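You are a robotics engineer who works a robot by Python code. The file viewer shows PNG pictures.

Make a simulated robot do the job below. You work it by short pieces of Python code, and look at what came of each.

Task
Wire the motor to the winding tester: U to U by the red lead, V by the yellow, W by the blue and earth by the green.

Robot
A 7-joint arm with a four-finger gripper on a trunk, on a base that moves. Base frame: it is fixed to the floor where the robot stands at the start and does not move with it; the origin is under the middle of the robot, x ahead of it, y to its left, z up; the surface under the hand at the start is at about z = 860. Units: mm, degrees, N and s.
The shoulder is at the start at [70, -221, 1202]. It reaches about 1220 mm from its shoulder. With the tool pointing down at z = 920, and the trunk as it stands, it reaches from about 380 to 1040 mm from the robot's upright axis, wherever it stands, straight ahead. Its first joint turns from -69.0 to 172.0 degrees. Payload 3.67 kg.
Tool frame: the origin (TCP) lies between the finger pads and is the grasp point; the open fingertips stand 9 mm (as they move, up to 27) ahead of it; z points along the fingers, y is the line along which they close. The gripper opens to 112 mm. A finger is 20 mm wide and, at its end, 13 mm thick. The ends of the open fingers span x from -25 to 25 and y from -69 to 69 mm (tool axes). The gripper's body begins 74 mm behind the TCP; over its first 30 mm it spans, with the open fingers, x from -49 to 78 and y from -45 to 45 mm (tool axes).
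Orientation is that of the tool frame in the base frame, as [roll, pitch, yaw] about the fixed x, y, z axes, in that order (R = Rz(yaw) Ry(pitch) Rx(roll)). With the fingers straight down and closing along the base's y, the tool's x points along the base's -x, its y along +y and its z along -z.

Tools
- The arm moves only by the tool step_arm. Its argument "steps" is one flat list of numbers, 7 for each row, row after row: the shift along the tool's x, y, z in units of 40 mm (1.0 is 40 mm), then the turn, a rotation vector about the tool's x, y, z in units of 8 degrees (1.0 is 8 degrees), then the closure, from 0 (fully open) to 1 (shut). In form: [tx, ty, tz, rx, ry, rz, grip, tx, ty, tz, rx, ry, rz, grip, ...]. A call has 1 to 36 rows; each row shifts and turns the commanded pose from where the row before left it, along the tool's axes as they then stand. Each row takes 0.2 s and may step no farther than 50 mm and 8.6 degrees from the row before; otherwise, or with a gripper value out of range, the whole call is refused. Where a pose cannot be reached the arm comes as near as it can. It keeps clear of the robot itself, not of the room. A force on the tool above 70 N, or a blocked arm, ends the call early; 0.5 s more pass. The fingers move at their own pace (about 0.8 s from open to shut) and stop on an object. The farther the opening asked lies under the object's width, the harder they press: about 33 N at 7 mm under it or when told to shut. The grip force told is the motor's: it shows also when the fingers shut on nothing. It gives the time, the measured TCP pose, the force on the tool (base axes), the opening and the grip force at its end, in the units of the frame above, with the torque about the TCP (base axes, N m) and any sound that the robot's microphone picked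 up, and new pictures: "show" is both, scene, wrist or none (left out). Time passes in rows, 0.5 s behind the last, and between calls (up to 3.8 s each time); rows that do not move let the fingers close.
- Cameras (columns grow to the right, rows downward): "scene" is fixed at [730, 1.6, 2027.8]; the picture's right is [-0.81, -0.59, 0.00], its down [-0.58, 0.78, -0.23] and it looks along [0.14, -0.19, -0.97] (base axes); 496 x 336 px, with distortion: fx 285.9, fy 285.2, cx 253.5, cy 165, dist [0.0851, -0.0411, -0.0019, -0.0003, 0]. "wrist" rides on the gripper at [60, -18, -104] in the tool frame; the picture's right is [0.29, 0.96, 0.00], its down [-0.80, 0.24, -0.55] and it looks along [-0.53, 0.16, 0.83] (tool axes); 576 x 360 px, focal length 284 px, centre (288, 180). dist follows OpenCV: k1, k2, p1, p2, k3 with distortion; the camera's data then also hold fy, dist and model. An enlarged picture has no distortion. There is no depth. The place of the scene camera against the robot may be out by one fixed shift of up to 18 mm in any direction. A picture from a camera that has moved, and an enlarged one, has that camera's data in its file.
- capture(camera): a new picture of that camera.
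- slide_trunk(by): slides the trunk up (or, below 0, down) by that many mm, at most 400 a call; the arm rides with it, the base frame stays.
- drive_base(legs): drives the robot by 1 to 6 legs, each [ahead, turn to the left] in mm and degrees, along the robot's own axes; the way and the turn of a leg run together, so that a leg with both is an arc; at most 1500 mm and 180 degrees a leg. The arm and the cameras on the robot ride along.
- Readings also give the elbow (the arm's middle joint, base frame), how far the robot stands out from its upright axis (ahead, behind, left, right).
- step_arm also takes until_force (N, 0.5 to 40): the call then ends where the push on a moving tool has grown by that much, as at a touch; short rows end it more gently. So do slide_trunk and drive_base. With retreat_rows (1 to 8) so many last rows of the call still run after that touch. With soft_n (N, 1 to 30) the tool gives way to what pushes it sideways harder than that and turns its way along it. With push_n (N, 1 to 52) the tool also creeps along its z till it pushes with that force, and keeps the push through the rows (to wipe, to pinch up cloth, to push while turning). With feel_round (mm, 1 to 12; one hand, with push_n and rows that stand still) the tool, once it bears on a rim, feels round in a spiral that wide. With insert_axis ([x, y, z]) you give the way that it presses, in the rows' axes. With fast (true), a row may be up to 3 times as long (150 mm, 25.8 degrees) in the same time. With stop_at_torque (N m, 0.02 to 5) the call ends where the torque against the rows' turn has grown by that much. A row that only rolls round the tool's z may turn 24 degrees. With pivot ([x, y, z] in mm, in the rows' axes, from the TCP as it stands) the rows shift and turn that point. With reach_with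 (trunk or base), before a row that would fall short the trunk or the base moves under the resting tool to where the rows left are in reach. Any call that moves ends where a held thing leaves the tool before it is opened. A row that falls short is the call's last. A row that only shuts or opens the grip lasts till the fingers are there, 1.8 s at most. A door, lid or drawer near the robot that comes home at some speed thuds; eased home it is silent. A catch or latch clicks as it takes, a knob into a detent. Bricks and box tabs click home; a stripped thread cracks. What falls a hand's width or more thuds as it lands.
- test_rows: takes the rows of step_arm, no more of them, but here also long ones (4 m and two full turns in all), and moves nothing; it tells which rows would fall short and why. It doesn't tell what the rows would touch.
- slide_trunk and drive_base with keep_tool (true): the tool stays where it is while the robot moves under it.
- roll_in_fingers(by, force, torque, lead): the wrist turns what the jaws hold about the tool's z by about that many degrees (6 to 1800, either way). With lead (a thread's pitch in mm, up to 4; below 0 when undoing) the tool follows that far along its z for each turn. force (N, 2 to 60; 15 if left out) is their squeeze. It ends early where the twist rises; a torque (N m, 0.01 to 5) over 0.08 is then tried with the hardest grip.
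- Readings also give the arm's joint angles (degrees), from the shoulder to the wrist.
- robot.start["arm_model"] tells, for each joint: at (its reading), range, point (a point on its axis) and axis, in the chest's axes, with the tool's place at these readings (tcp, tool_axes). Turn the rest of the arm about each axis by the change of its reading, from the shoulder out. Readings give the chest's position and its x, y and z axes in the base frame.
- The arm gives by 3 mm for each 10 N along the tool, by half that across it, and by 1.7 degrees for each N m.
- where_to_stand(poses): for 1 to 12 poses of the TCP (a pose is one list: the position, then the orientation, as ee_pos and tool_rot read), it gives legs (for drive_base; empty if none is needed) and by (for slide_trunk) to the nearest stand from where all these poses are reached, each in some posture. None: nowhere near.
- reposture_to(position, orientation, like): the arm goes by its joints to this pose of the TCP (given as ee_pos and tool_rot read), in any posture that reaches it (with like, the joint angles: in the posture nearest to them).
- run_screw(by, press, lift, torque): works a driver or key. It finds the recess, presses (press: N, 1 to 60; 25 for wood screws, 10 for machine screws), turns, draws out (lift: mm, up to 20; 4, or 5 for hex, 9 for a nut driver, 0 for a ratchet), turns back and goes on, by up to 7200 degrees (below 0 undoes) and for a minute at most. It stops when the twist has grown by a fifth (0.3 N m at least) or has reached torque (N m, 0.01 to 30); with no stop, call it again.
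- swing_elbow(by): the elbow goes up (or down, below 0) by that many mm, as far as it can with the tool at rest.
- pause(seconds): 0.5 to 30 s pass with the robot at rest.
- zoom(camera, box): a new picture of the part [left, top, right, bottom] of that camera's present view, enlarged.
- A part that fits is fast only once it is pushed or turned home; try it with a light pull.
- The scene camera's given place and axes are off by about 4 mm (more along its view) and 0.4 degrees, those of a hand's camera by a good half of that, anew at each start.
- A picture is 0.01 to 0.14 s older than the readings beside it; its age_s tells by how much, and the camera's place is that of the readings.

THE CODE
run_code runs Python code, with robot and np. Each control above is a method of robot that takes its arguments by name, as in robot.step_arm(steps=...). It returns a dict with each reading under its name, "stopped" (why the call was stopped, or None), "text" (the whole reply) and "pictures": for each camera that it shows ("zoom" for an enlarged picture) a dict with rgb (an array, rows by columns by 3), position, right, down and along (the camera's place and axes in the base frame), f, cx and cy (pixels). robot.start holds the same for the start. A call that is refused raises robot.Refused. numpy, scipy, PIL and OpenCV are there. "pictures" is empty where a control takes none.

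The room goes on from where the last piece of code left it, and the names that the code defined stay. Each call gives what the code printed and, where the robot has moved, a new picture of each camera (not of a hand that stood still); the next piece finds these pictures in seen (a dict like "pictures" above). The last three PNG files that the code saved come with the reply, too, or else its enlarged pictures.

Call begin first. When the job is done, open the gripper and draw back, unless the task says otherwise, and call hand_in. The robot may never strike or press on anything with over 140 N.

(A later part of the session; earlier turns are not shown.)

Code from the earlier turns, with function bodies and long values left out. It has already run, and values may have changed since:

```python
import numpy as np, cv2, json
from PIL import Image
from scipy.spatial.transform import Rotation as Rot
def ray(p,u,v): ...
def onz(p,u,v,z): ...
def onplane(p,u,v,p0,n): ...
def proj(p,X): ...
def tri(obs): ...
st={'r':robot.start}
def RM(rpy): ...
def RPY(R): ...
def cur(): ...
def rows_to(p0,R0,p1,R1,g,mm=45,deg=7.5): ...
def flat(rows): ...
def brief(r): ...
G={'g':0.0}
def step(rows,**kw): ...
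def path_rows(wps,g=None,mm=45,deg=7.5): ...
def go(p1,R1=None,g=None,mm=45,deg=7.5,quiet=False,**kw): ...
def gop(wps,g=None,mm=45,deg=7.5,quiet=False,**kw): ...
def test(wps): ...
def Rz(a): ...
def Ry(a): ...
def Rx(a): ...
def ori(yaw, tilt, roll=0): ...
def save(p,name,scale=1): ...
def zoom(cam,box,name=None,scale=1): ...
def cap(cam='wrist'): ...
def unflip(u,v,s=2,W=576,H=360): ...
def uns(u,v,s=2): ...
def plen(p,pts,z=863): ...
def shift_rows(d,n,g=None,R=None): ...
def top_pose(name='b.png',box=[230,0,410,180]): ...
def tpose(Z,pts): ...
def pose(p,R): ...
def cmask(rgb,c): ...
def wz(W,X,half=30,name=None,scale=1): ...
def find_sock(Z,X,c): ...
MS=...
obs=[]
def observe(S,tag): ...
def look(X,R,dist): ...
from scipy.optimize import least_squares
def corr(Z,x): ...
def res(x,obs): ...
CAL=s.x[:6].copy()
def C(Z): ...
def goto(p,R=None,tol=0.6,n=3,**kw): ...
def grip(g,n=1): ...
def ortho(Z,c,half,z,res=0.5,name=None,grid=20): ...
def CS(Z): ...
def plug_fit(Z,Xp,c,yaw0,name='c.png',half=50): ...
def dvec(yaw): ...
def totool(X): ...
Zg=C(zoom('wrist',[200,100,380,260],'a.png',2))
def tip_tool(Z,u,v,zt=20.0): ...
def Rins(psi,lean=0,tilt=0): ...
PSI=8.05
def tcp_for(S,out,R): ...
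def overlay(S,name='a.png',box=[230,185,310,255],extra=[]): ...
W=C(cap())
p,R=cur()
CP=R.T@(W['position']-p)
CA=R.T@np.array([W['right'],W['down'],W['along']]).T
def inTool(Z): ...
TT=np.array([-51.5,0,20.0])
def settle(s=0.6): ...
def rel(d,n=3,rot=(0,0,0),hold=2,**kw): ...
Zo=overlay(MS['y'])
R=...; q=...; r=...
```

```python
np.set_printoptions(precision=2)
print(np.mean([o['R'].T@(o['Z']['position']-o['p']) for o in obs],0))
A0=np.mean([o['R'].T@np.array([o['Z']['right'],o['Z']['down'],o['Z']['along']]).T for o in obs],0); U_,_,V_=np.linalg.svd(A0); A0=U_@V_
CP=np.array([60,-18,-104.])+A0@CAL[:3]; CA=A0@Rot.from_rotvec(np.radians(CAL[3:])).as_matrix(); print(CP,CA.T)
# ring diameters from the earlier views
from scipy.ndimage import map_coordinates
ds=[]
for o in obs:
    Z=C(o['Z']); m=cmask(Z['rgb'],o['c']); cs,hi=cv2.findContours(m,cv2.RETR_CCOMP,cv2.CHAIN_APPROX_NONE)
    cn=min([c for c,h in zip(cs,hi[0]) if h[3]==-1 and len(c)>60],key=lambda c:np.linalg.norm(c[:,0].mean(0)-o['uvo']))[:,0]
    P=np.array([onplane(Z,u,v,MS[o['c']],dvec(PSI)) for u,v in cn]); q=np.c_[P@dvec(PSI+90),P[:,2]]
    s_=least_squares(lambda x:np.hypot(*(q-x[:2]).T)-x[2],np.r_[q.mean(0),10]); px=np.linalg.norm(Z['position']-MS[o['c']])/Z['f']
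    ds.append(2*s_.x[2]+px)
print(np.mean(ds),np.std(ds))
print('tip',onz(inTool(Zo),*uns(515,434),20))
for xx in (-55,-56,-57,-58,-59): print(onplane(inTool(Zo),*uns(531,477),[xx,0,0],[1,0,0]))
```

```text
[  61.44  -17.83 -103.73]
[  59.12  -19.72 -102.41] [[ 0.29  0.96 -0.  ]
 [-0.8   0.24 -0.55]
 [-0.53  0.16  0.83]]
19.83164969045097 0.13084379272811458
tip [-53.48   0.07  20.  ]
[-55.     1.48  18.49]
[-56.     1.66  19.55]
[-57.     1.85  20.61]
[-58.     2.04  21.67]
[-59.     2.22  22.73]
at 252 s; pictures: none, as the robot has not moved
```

```python
def ring_fit(Z,c,S,psi,name='a.png',verbose=True):
    Y=inTool(Z); p,R=cur(); n=R.T@dvec(psi); e1=R.T@dvec(psi+90); e2=R.T@np.array([0,0,1.])
    X0=R.T@(S-p); rgb=cv2.GaussianBlur(Z['rgb'].astype(np.float32),(0,0),0.8)
    ch={'y':(rgb[...,0]+rgb[...,1])/2-rgb[...,2],'r':rgb[...,0]-(rgb[...,1]+rgb[...,2])/2,'g':rgb[...,1]-(rgb[...,0]+rgb[...,2])/2,'b':rgb[...,2]-(rgb[...,0]+rgb[...,1])/2}[c]
    m=cmask(Z['rgb'],c)
    def pj(P):
        d=P-Y['position']; zz=d@Y['along']; return np.stack([Y['cx']+Y['f']*(d@Y['right'])/zz,Y['cy']+Y['f']*(d@Y['down'])/zz],-1)
    def samp(a,uv,o=1): return map_coordinates(a,[uv[...,1],uv[...,0]],order=o,mode='constant')
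    th=np.radians(np.arange(0,360,4)); D=np.cos(th)[:,None]*e1+np.sin(th)[:,None]*e2
    dark=((rgb.max(2)<110)&(np.ptp(rgb,axis=2)<22)).astype(np.float32); mf=m.astype(np.float32)
    best=(-1,None)
    for a_ in np.arange(-7,7.1,0.5):
        for b_ in np.arange(-8,8.1,0.5):
            X=X0+a_*e1+b_*e2; sc=(samp(mf,pj(X+9.2*D),0)*samp(dark,pj(X+10.7*D),0)).sum()
            if sc>best[0]: best=(sc,X)
    X=best[1]
    for it in range(2):
        rr=np.arange(8.6,11.4,0.05); pts=[]
        for d in D:
            uv=pj(X+rr[:,None]*d); v=samp(ch,uv)
            if samp(mf,uv[:1],0)[0]<1 or samp(dark,uv[-1:],0)[0]<1 or v[0]-v[-1]<20: continue
            h=(v[:6].mean()+v[-6:].mean())/2; k=np.argmax(v<h); pts.append(uv[k-1]+(uv[k]-uv[k-1])*(v[k-1]-h)/(v[k-1]-v[k]+1e-9))
        rays=np.array([ray(Y,*q)[1] for q in pts])
        def f(x):
            P=Y['position']+rays*(((x-Y['position'])@n)/(rays@n))[:,None]; return np.linalg.norm(P-x,axis=1)-9.95
        s_=least_squares(f,X,loss='cauchy',f_scale=0.06); X=s_.x
    im=np.clip(cv2.resize(Z['rgb'],None,fx=2,fy=2,interpolation=cv2.INTER_CUBIC).astype(float)*1.3,0,255).astype(np.uint8)
    for q in pts: cv2.circle(im,tuple(int(round(x)) for x in (q+.5)*2-.5),2,(255,0,255),-1)
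    for P,col in ((X,(255,0,255)),(TT,(0,255,255)),(np.r_[X[0],TT[1:]],(0,255,0))): cv2.drawMarker(im,tuple(int(round(x)) for x in (pj(P)+.5)*2-.5),col,cv2.MARKER_CROSS,14,1)
    if name: Image.fromarray(im).save(name)
    if verbose: print('ring n',len(pts),'mad',np.median(abs(s_.fun)).round(3),'socket-tip',X-TT,'by map',X0-TT)
    return X
TT=np.array([-53.7,0.05,20.0])
Xs=ring_fit(Zo,'y',MS['y'],PSI)
```

```text
ring n 51 mad 0.019 socket-tip [-3.85  1.53  1.1 ] by map [ 0.55  2.76 -0.33]
at 252 s; pictures: a.png
```

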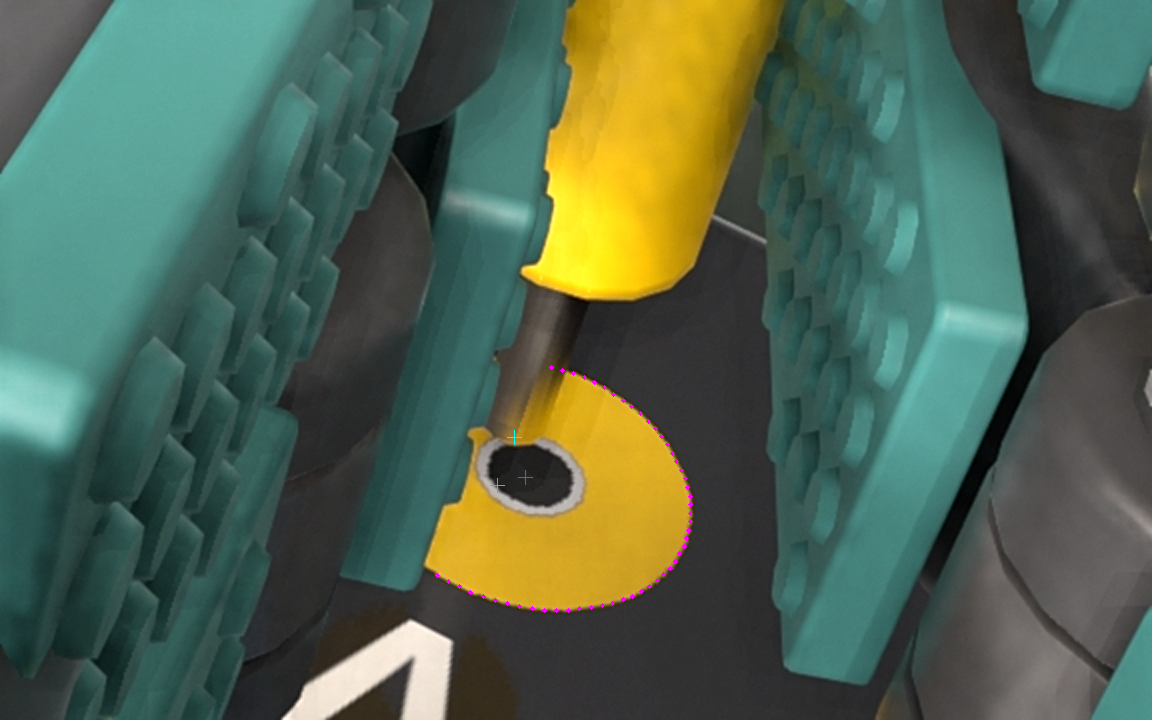

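```python
np.set_printoptions(precision=1)
BOX=[230,180,310,255]
r=rel([-1,1.7,0.5],2); settle()
Zo=zoom('wrist',BOX); Xs=ring_fit(Zo,'y',MS['y'],PSI,'a.png')
for i in range(4):
    r=rel([-2,0,0],2,until_force=8); p,R=cur(); print(i,'F tool',R.T@np.array(r['wrist_force']),r['ft_torque'],r['stopped'])
    if r['stopped']: break
Zo=zoom('wrist',BOX); Xs=ring_fit(Zo,'y',MS['y'],PSI,'b.png')
```

```text
ring n 45 mad 0.015 socket-tip [-2.5  0.2  0.9] by map [1.4 2.5 0.4]
0 F tool [-0.3  0.   0.4] [0.02, -0.02, 0.02] None
1 F tool [ 0.6 -0.1  0.3] [0.02, 0.05, 0.0] None
2 F tool [1.4 0.7 0.5] [-0.01, 0.02, 0.0] None
3 F tool [2.7 0.9 0.7] [-0.02, 0.08, -0.02] None
ring n 39 mad 0.015 socket-tip [ 4.3 -0.5  0.9] by map [7.2 1.9 0.1]
at 257 s; pictures: scene, wrist, a.png, b.png
```

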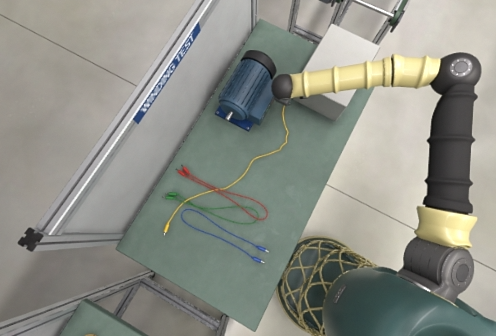

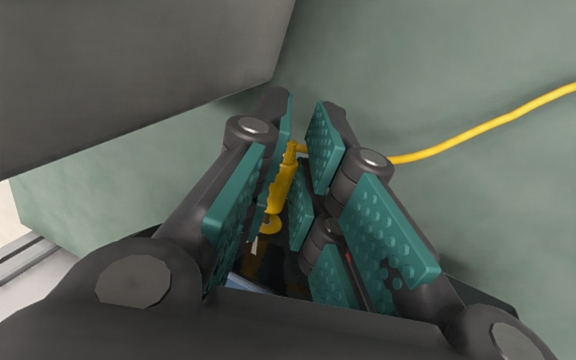

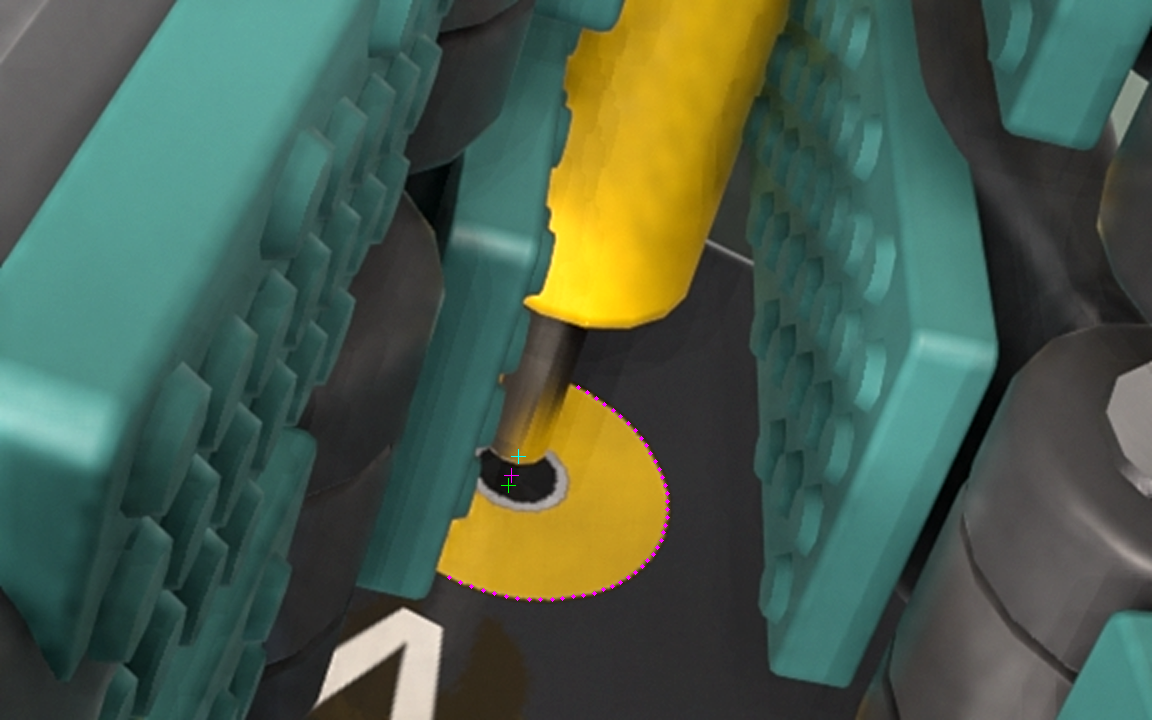

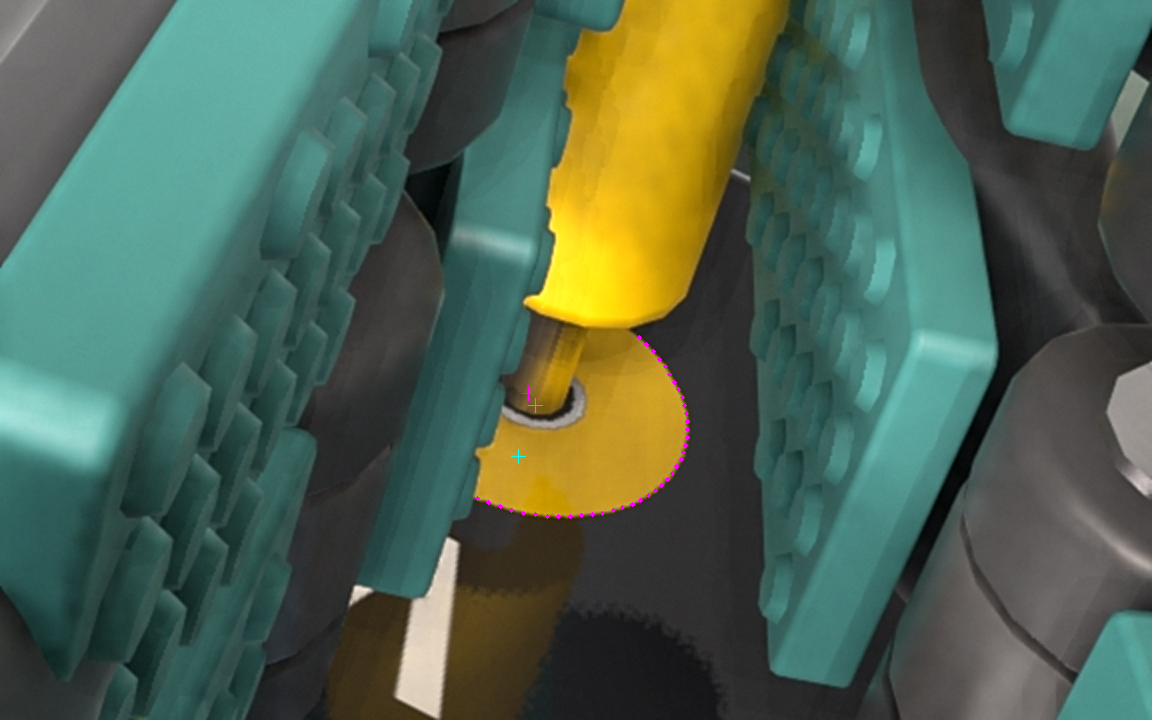

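```python
BOX2=[225,150,335,250]
for i in range(10):
    r=rel([-2,0,0],2,hold=3); p,R=cur(); F=R.T@np.array(r['wrist_force'])
    Zo=zoom('wrist',BOX2)
    try: Xs=ring_fit(Zo,'y',MS['y'],PSI,'b.png',verbose=False); dd=Xs-TT
    except Exception as e: dd=None
    print(i,'F tool',F,r['ft_torque'],r['stopped'],dd,[l for l in r['text'].split('\n') if 'sound' in l or 'heard' in l])
    if r['stopped'] or F[0]>20: break
```

```text
0 F tool [ 5.  -0.3 -0.1] [-0.02, 0.13, -0.03] None [ 5.9 -0.7  0.3] []
1 F tool [3.  0.4 1.4] [-0.01, 0.11, 0.01] None [ 8.9 -0.6  0.4] []
2 F tool [ 6.6 -1.1  1. ] [-0.01, 0.13, -0.07] None [ 9.2 -0.3  1.7] []
3 F tool [ 8.4 -2.1  1.4] [-0.08, 0.13, -0.12] None [ 9.9 -0.4  1.7] []
4 F tool [ 9.6 -2.7 -0.6] [-0.06, 0.1, -0.16] None [10.5 -0.3  2. ] []
5 F tool [ 9.1 -2.2 -1.1] [-0.04, 0.09, -0.12] None [15.5 -1.  -0.7] []
6 F tool [11.1 -2.3 -0.7] [-0.08, 0.11, -0.17] None [15.1 -0.4  1.8] ['heard: snap']
7 F tool [16.2 -3.4 -1.4] [-0.06, 0.14, -0.19] None [14.7 -0.4  2.3] []
8 F tool [25.5  0.3 -2.2] [-0.03, 0.33, -0.13] None [14.6 -0.3  2.4] []
at 267 s; pictures: scene, wrist, b.png
```

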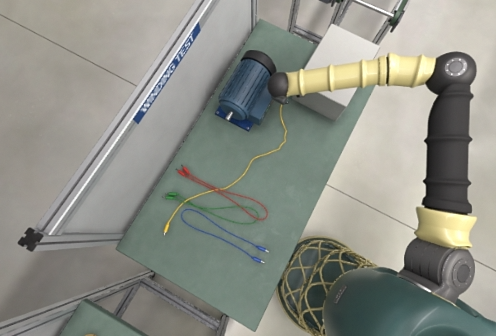

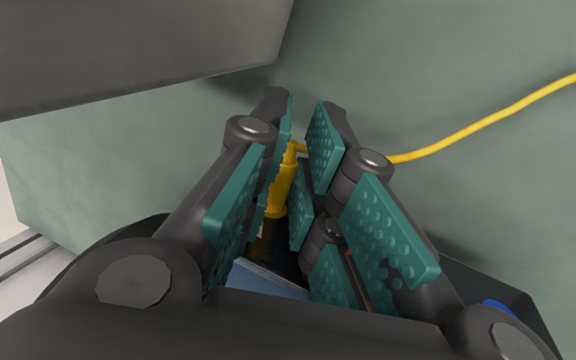

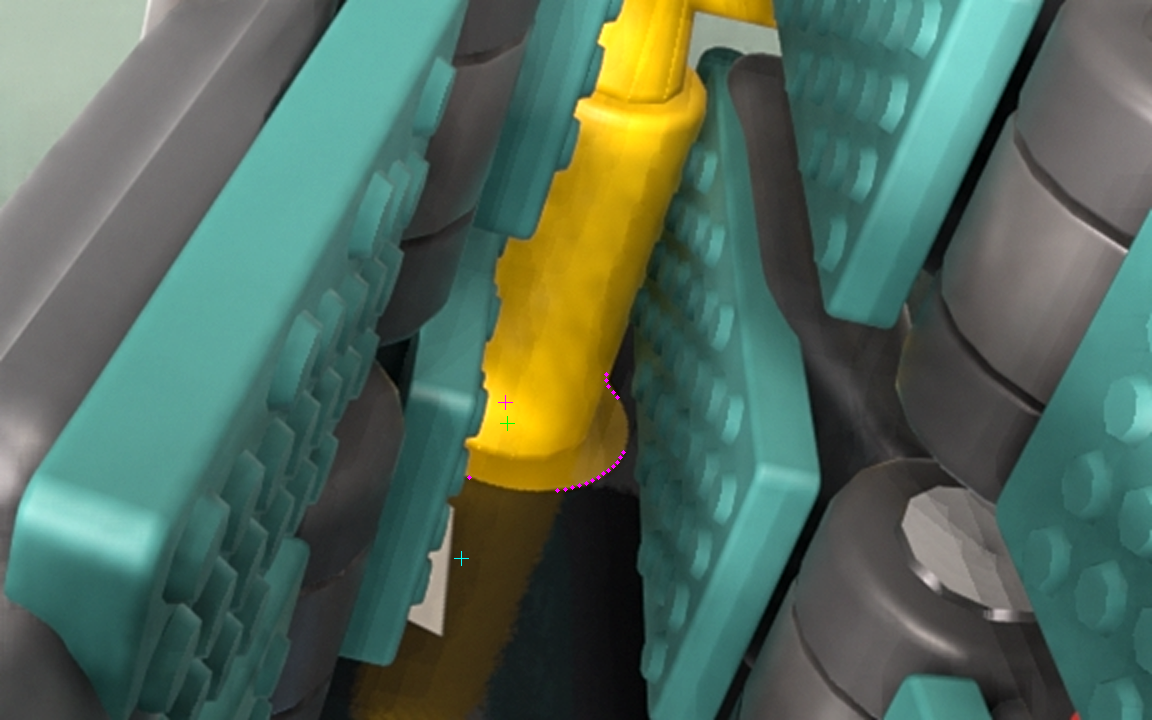

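```python
def Ft(r=None):
    r=st['r'] if r is None else r; return RM(r['tool_rot']).T@np.array(r['wrist_force'])
def unload():
    for i in range(5):
        F=Ft()
        if F[0]<3: break
        r=rel([min(3,max(0.8,F[0]*0.15)),0,0],2,hold=3); print('unload',Ft())
unload()
r=grip(0.8)
r=rel([0,0,-45],9,until_force=6); brief(r)
r=go(cur()[0]+[-40,40,30],None,mm=15)
r=go(*look(MS['y']+[-20,20,0],ori(-20,15),220),g=0.3)
W=C(cap()); Z=wz(W,MS['y']+[-20,0,0],50,'a.png',2)
```

```text
unload [17.9  1.6 -0.2]
unload [ 6.6 -0.9  0.3]
unload [5.4 0.6 0.6]
unload [ 1.2 -2.1  1.3]
t 272.2 pos [ 945.8 -515.1  941.3] rot [-160.1   -0.2 -171.8] F [0.  0.3 0.6] T [-0.03, -0.02, 0.01] w 22.4 gf 0.1 stop None
   J [116.4, 59.7, 48.4, 100.0, -97.9, -79.6, 30.1] elbow [539.6, -662.1, 1306.2] trunk [-648.0, 192.0]
t 274.6 pos [ 945.2 -498.7  982.3] rot [-160.1   -0.2 -171.9] F [ 0.2  0.1 -0.3] T [0.01, -0.04, -0.04] w 22.4 gf 0.2 stop None
   J [119.3, 59.4, 49.6, 101.3, -95.9, -83.1, 30.2] elbow [533.6, -656.8, 1321.2] trunk [-648.0, 192.0]
t 276.1 pos [ 903.  -457.8 1013.4] rot [-160.     0.  -171.9] F [-0.2 -1.  -0.1] T [0.01, -0.02, -0.02] w 22.4 gf 0.1 stop None
   J [123.2, 60.7, 50.2, 109.0, -94.8, -87.0, 35.4] elbow [519.6, -662.7, 1333.2] trunk [-648.0, 192.0]
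t 277.5 pos [ 907.4 -491.6 1005.7] rot [179.8  15.2 160. ] F [ 0.4 -0.9 -0.1] T [0.0, 0.0, 0.0] w 78.6 gf 0.1 stop None
   J [123.5, 72.2, 52.8, 110.5, -95.4, -73.4, 57.0] elbow [435.6, -713.7, 1280.8] trunk [-648.0, 192.0]
at 277 s; pictures: scene, wrist, a.png
```

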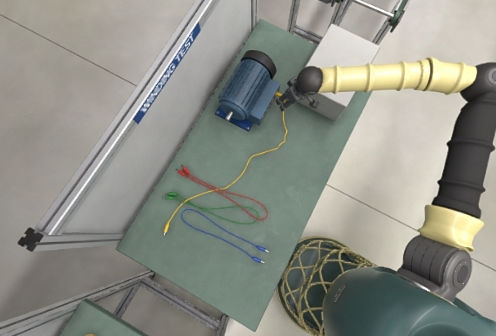

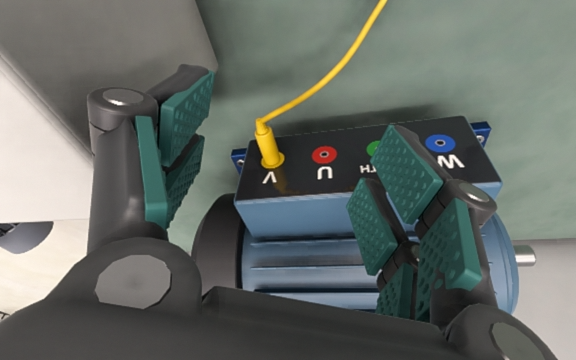

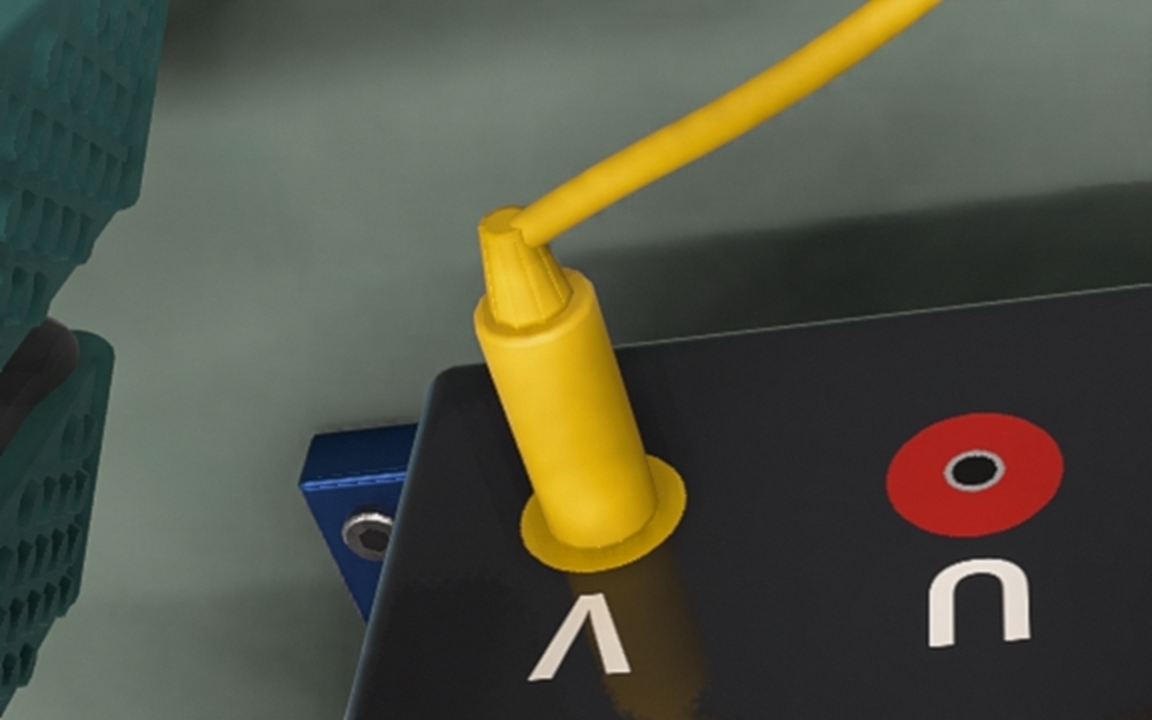

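```python
r=gop([([880,-400,1100],ori(0,5)),([1020,10,1060],ori(8,-3))],g=0)
W=C(cap()); _=ortho(W,(1020,30),150,864,0.33,'a.png',20)
Zs=zoom('scene',[130,130,310,280],'b.png',2)
```

```text
t 280.7 pos [1016.3    9.1 1057.2] rot [-180.    -3.  -172.1] F [0.1 0.6 0.9] T [0.01, 0.0, 0.0] w 112.3 gf 0.1 stop None
   J [111.3, 19.4, 66.6, 83.5, -65.4, -79.5, 48.8] elbow [743.0, -366.3, 1368.1] trunk [-648.0, 192.0]
at 281 s; pictures: scene, wrist, a.png, b.png
```

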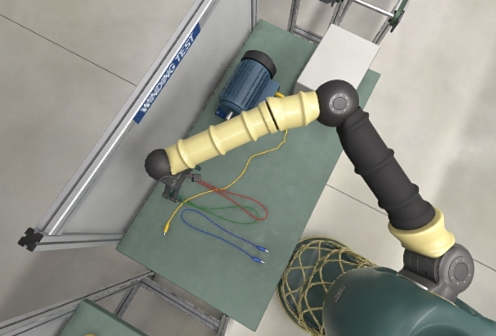

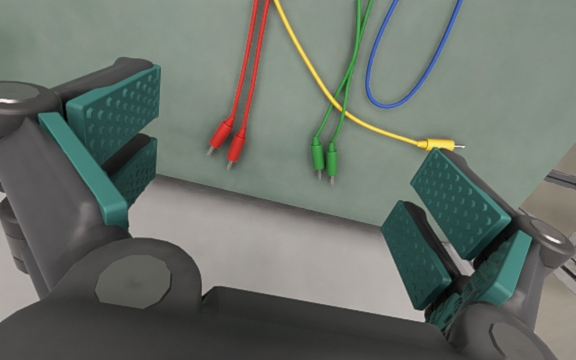

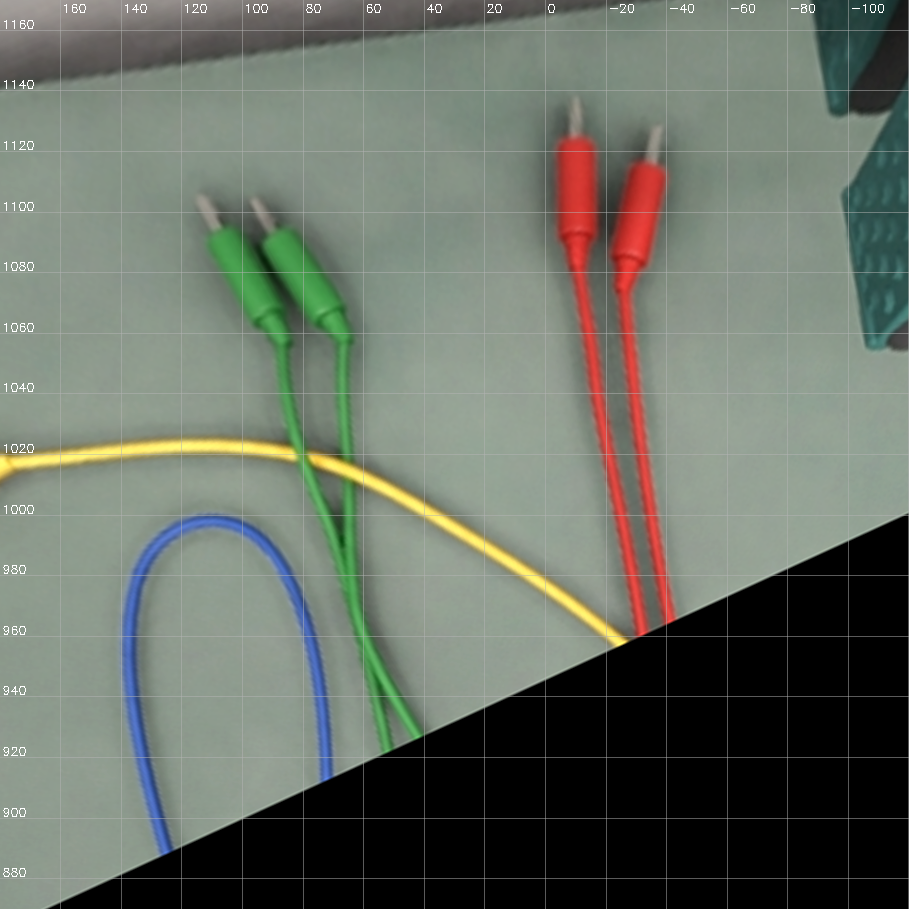

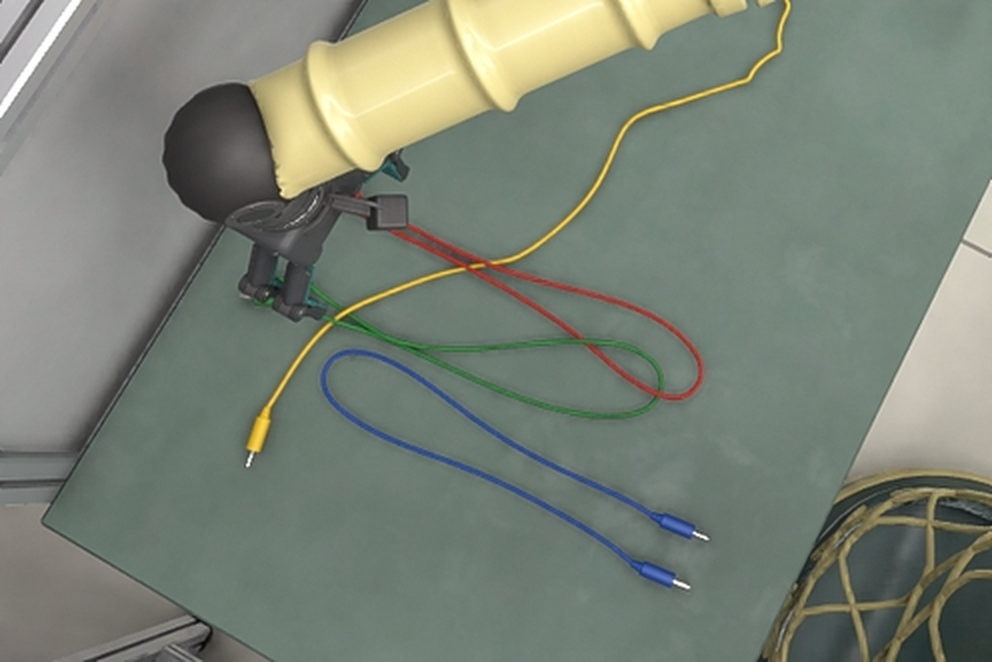

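```python
print(onz(CS(Zs),*uns(610,298),862))
r=go(*look([850,-70,862],ori(20,0),270))
W=C(cap()); _=ortho(W,(860,-70),130,862,0.3,'a.png',20)
```

```text
[828.9 -90.5 862. ]
t 282.6 pos [ 813.1 -103.8 1004.9] rot [-179.8    0.  -159.9] F [ 0.  -0.3  0.4] T [-0.01, 0.03, 0.01] w 112.3 gf 0.0 stop None
   J [116.9, 40.0, 61.8, 121.3, -77.1, -71.4, 53.7] elbow [654.2, -532.6, 1374.0] trunk [-648.0, 192.0]
at 283 s; pictures: scene, wrist, a.png
```

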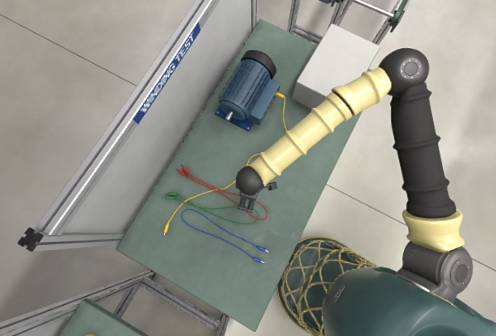

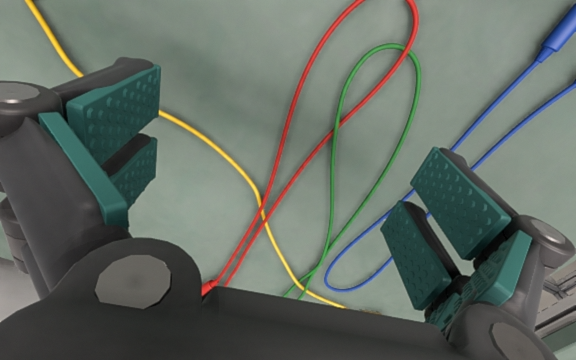

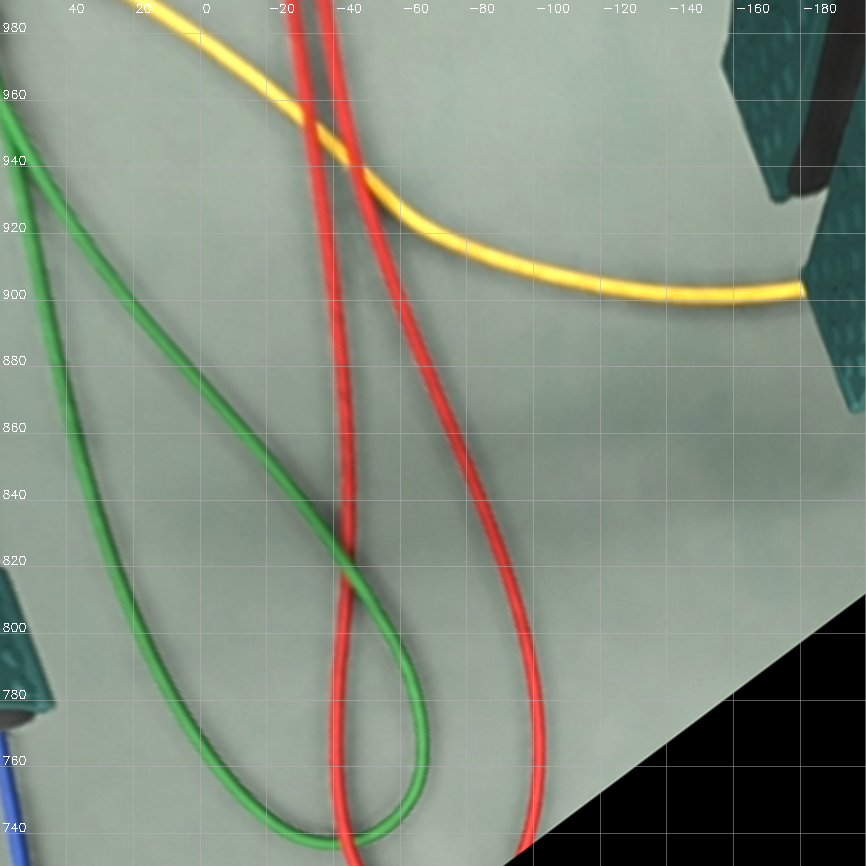

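```python
def down_touch(up=1.0,force=3):
    p,R=cur()
    if p[2]>897: go([p[0],p[1],895],R,mm=4,quiet=True,until_force=5) if False else rel([0,0,p[2]-895],max(1,int((p[2]-895)/4)),hold=0,until_force=6)
    r=rel([0,0,14],14,hold=0,until_force=force); print('touch at',r['ee_pos'],r['stopped'] is not None)
    if up: r=rel([0,0,-up],1,hold=1)
    return r
Rg=ori(21,0)
r=go([850,-80,915],Rg,g=0.83)
down_touch()
r=grip(1.0)
wp=[([850,-85,925],Rg),([865,-170,935],ori(35,0)),([852,-240,925],ori(42,0)),([848,-244,893],ori(42,0))]
r=gop(wp,mm=8,deg=4)
r=grip(0.8)
r=go([848,-244,1000],None,mm=20)
r=go(*look([1040,-80,866],ori(30,0),260),g=0.1)
W=C(cap()); _=ortho(W,(1040,-70),110,866,0.25,'a.png',20)
```

```text
t 283.6 pos [850.1 -80.2 916.3] rot [ 179.9   -0.4 -158.9] F [-0.5 -0.1 -0.4] T [-0.01, 0.0, -0.05] w 18.8 gf 0.1 stop None
   J [108.7, 34.8, 59.6, 115.0, -83.1, -66.4, 53.2] elbow [695.8, -495.0, 1323.3] trunk [-648.0, 192.0]
touch at [851.5, -81.6, 886.7] True
t 288.5 pos [849.3 -81.5 888.8] rot [ 179.7   -0.2 -158.9] F [1.  0.5 0. ] T [0.01, 0.0, 0.0] w 1.4 gf 33.0 stop None
   J [107.2, 34.4, 58.3, 114.6, -85.1, -64.6, 53.8] elbow [702.8, -492.6, 1313.6] trunk [-648.0, 192.0]
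t 295.0 pos [ 848.6 -243.   892.8] rot [ 179.9   -0.1 -137.9] F [0.7 0.6 0.9] T [0.01, 0.03, -0.03] w 1.4 gf 32.6 stop None
   J [109.8, 51.6, 54.6, 117.2, -87.7, -67.3, 19.0] elbow [604.9, -614.7, 1297.4] trunk [-648.0, 192.0]
t 295.6 pos [ 848.8 -245.   892.7] rot [ 179.9    0.  -137.9] F [-0.3 -1.   0.6] T [-0.04, 0.0, 0.01] w 22.4 gf 0.0 stop None
   J [109.9, 51.7, 54.7, 117.2, -87.6, -67.3, 18.8] elbow [602.6, -612.7, 1296.8] trunk [-648.0, 192.0]
t 297.3 pos [ 847.8 -243.5 1000.5] rot [ 179.9    0.  -137.9] F [-0.5 -0.6  0.6] T [0.04, -0.04, 0.02] w 22.4 gf 0.1 stop None
   J [117.7, 53.3, 58.5, 118.3, -79.4, -75.0, 16.7] elbow [577.0, -621.7, 1340.4] trunk [-648.0, 192.0]
t 298.7 pos [1010.2 -117.1  996.5] rot [-179.9   -0.3 -150.3] F [ 0.4 -0.3 -0.5] T [0.0, -0.02, -0.01] w 101.1 gf 0.0 stop None
   J [110.1, 31.4, 62.5, 92.1, -72.9, -73.8, 24.1] elbow [710.0, -468.1, 1343.6] trunk [-648.0, 192.0]
at 299 s; pictures: scene, wrist, a.png
```

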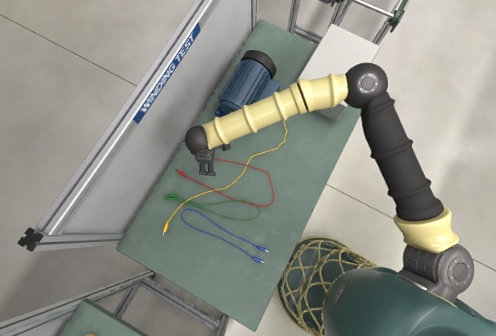

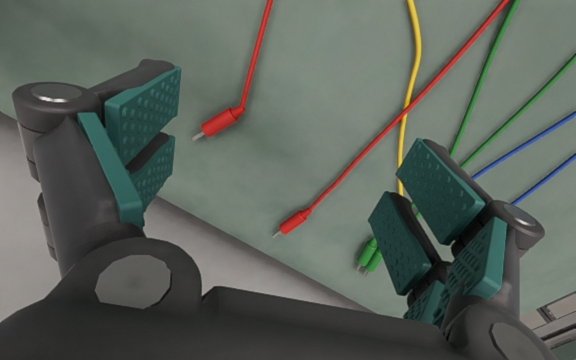

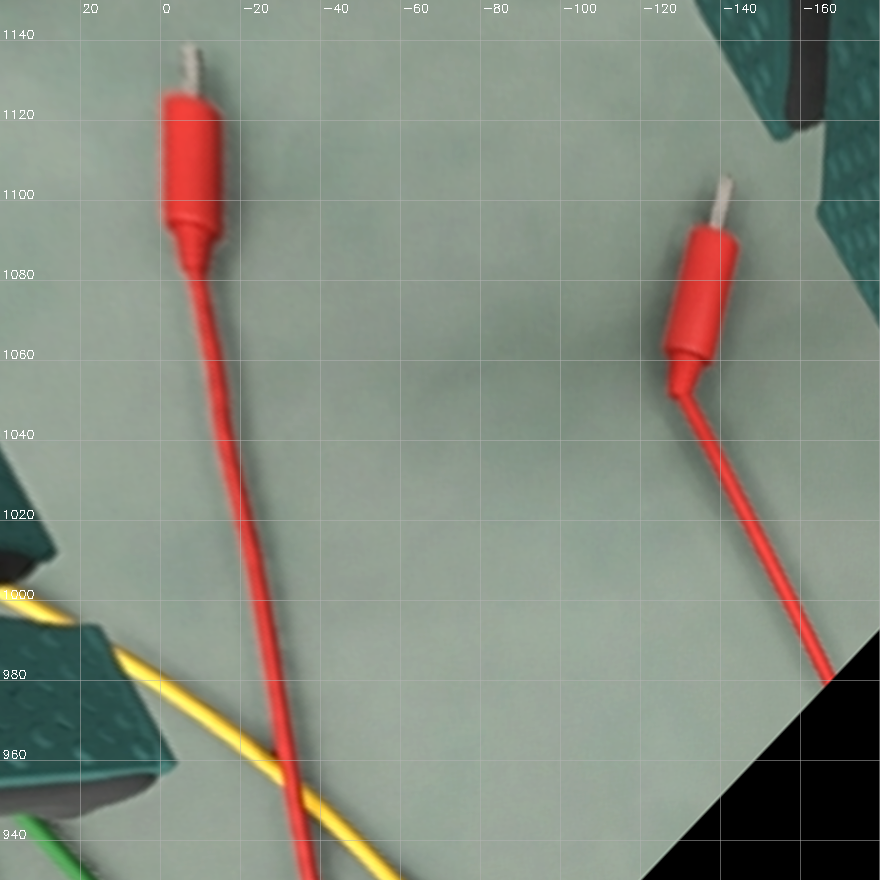

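```python
def ext(w): return np.interp(w,[0,13,24,36,45,60],[27,26.8,26.4,25.8,25.0,23.3])
def hover(c,Xp,yaw,SH=37,opening=42,h=935):
    g=1-opening/112.
    Xp=np.array(Xp,float); pg=Xp-dvec(yaw)*(SH-15.75+12)
    go([pg[0],pg[1],h+15],ori(yaw,0),g=min(g,0.5),quiet=True,mm=30); settle(0.5)
    W=C(cap()); Zp=C(wz(W,Xp,70)); Xp,yaw=plug_fit(Zp,Xp,c,yaw,'c.png')
    pg=Xp-dvec(yaw)*(SH-15.75)
    go([pg[0],pg[1],912],ori(yaw,0),g=g,quiet=True,mm=10); settle(0.5)
    return Xp,yaw
def inhand_fit(c,zt,box=[215,95,345,250],name=None):
    # plug pose in the tool frame, plug's axis taken at tool z = zt
    Z=zoom('wrist',box,name,2); Y=inTool(Z); rs=0.15
    im,X=ortho(Y,(-25,0),45,zt,rs)
    m=cmask(im,c); m=cv2.morphologyEx(m,cv2.MORPH_CLOSE,np.ones((9,9),np.uint8))
    k=int(9/rs)|1; mo=cv2.morphologyEx(m,cv2.MORPH_OPEN,cv2.getStructuringElement(cv2.MORPH_ELLIPSE,(k,k)))
    n,l,s,cc=cv2.connectedComponentsWithStats(mo)
    i=min([i for i in range(1,n) if s[i,4]*rs*rs>120],key=lambda i:abs(X[l==i][:,1].mean())); P=X[l==i][:,:2]
    mu=P.mean(0); ts=np.arange(-9,9.1,1.0)+mu[0]
    hi=np.array([P[abs(P[:,0]-x)<.5,1].max() for x in ts]); lo=np.array([P[abs(P[:,0]-x)<.5,1].min() for x in ts])
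    k1,k0=np.polyfit(ts-mu[0],(hi+lo)/2,1)
    print('in tool: centre x %.1f y %.1f angle %.1f width %.1f  xmin %.1f'%(mu[0],k0,np.degrees(np.arctan(k1)),(hi-lo).mean(),P[:,0].min()))
    return mu[0],k0,np.degrees(np.arctan(k1)),Z
Xp,yaw=hover('r',[1076,-135,866.5],-11)
cx_,cy_,an_,_=inhand_fit('r',cur()[0][2]-866.5,name='a.png')
```

```text
plug centre [1073.6 -134.7] yaw -12.9 ext 18.6 -19.1 w 13.1
in tool: centre x -22.4 y -3.3 angle 0.4 width 13.0  xmin -41.6
at 303 s; pictures: scene, wrist, c.png, a.png
```

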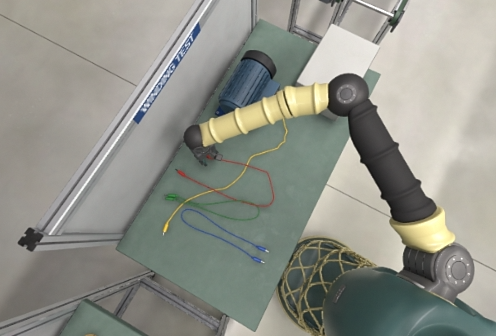

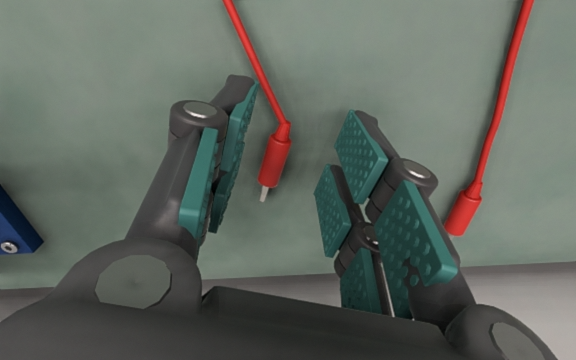

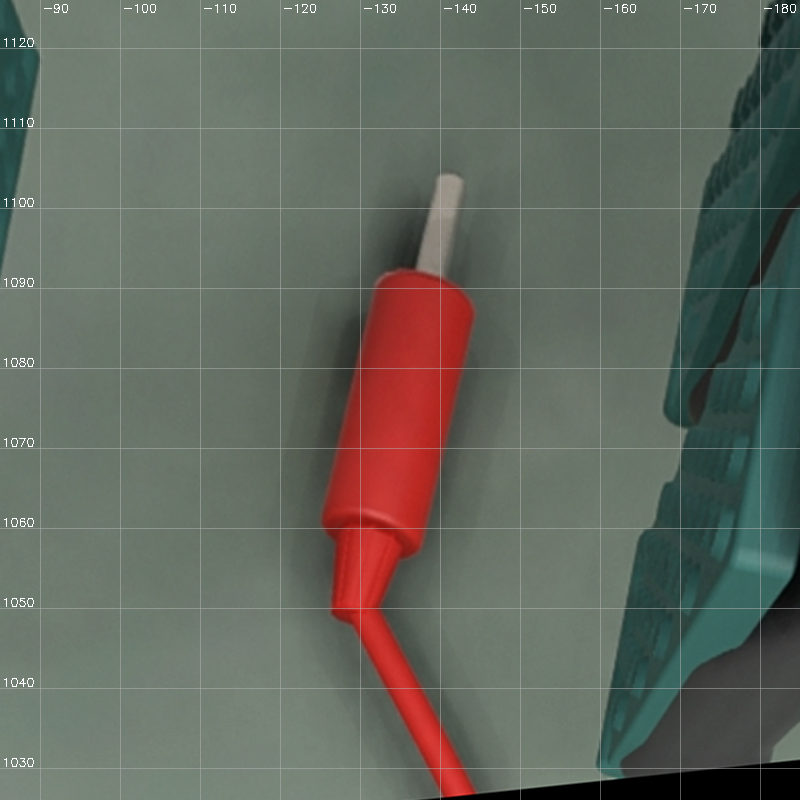

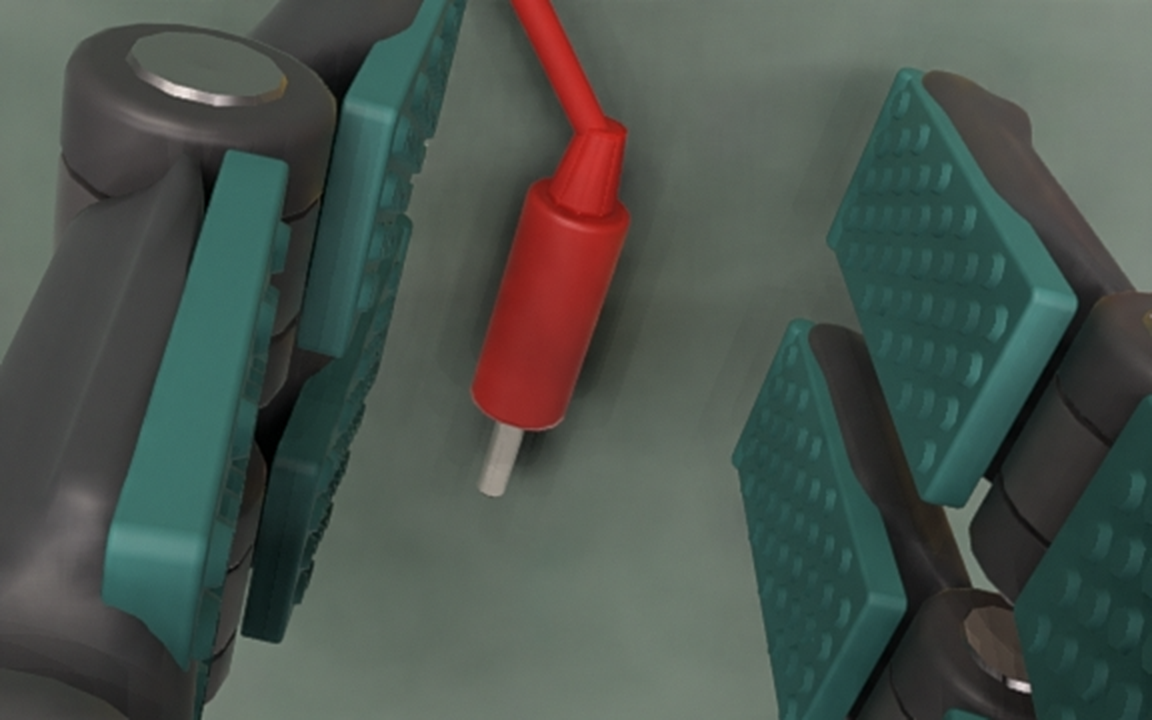

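```python
def take(cx,cy,an,xc=-21.0,dy=0):
    r=rel([cx-xc,cy+dy,0],2,rot=(0,0,an),hold=0)
    w=st['r']['grip_width']
    down_touch(up=ext(13)-ext(w)+0.3)
    r=grip(1.0)
    r=rel([0,0,-30],6); brief(r)
    Z=zoom('wrist',BOX); im=np.clip(cv2.resize(Z['rgb'],None,fx=2,fy=2,interpolation=cv2.INTER_CUBIC).astype(float)*1.2,0,255).astype(np.uint8); Image.fromarray(im).save('a.png')
    return Z
Zh=take(cx_,cy_,an_,dy=-0.7)
```

```text
touch at [1055.2, -133.1, 887.5] True
t 308.9 pos [1055.7 -132.6  888.6] rot [179.8   0.  166.7] F [-0.3  0.4  0.8] T [-0.02, 0.03, -0.01] w 13.0 gf 33.1 stop None
   J [104.5, 27.8, 56.4, 84.1, -72.9, -65.4, 61.9] elbow [735.8, -442.3, 1300.1] trunk [-648.0, 192.0]
t 310.6 pos [1055.3 -133.3  918.6] rot [179.8   0.  166.7] F [-0.6 -0.9 -0.4] T [-0.02, 0.03, 0.0] w 13.0 gf 32.5 stop None
   J [106.8, 28.0, 56.4, 84.5, -71.2, -66.8, 61.4] elbow [730.5, -443.5, 1319.3] trunk [-648.0, 192.0]
at 311 s; pictures: scene, wrist, a.png
```

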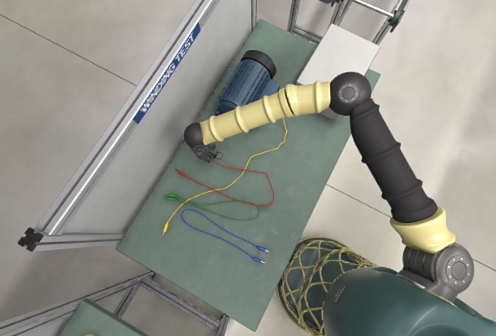

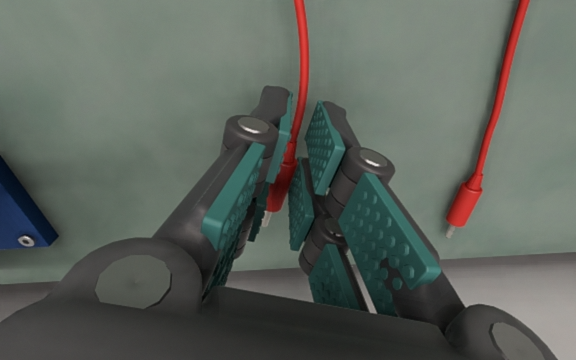

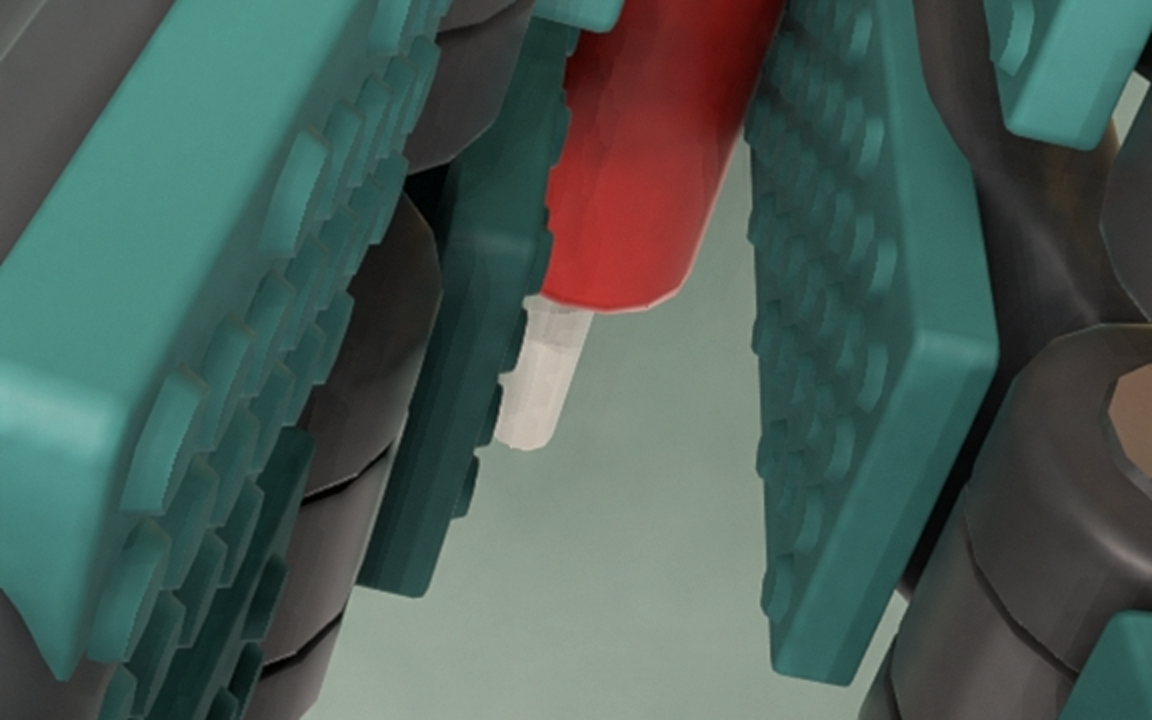

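```python
TT=onz(inTool(Zh),*uns(523,443),21.0); print(TT)
def align(c,S,psi,out=3.0,name='b.png',n=2,bias=(0,0.3,-0.3)):
    for i in range(n):
        settle(0.5); Z=zoom('wrist',BOX if i else [225,180,315,275]); X=ring_fit(Z,c,S,psi,name); d=X-TT+np.array(bias)
        if np.abs(d[1:]).max()>7: print('too far off'); return None
        if i<n-1 or np.abs(d[1:]).max()>0.35: rel([d[0]+out,d[1],d[2]],max(2,int(abs(d[0]+out)/3)),hold=0,until_force=6)
    settle(0.5); Z=zoom('wrist',BOX); X=ring_fit(Z,c,S,psi,name); return X-TT
Ri=Rins(PSI,0); pre=tcp_for(MS['r'],14,Ri)
wp=[([1000,-170,985],ori(-5,0)),([890,-300,985],Ri),([880,-450,975],Ri),(pre-dvec(PSI)*10+[0,0,6],Ri)]
test(wp)
r=gop(wp,mm=15,deg=5); r=go(pre,Ri,mm=4,until_force=6)
align('r',MS['r'],PSI)
```

```text
[-53.5   0.3  21. ]
every row is in reach
t 317.9 pos [ 897.1 -484.4  950.1] rot [-179.7   -0.1 -172.2] F [-0.2  0.  -0.2] T [0.0, -0.01, 0.02] w 13.0 gf 32.3 stop None
   J [120.1, 66.9, 48.8, 103.4, -82.0, -75.0, 23.3] elbow [480.6, -690.7, 1293.2] trunk [-648.0, 192.0]
t 319.3 pos [ 908.1 -483.7  943.7] rot [ 179.9    0.  -171.6] F [-0.2 -0.1 -0.5] T [-0.02, 0.01, -0.03] w 13.0 gf 32.5 stop None
   J [119.0, 65.7, 48.7, 101.9, -81.3, -73.7, 22.2] elbow [489.2, -684.9, 1296.3] trunk [-648.0, 192.0]
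ring n 53 mad 0.022 socket-tip [-18.4  -2.1   1.4] by map [-13.9  -0.6   1.3]
ring n 32 mad 0.019 socket-tip [-2.4 -0.3 -0.6] by map [ 1.2  1.7 -1.7]
ring n 34 mad 0.02 socket-tip [-3.  -0.3 -0. ] by map [ 0.8  1.6 -1.3]
at 323 s; pictures: scene, wrist, b.png
```

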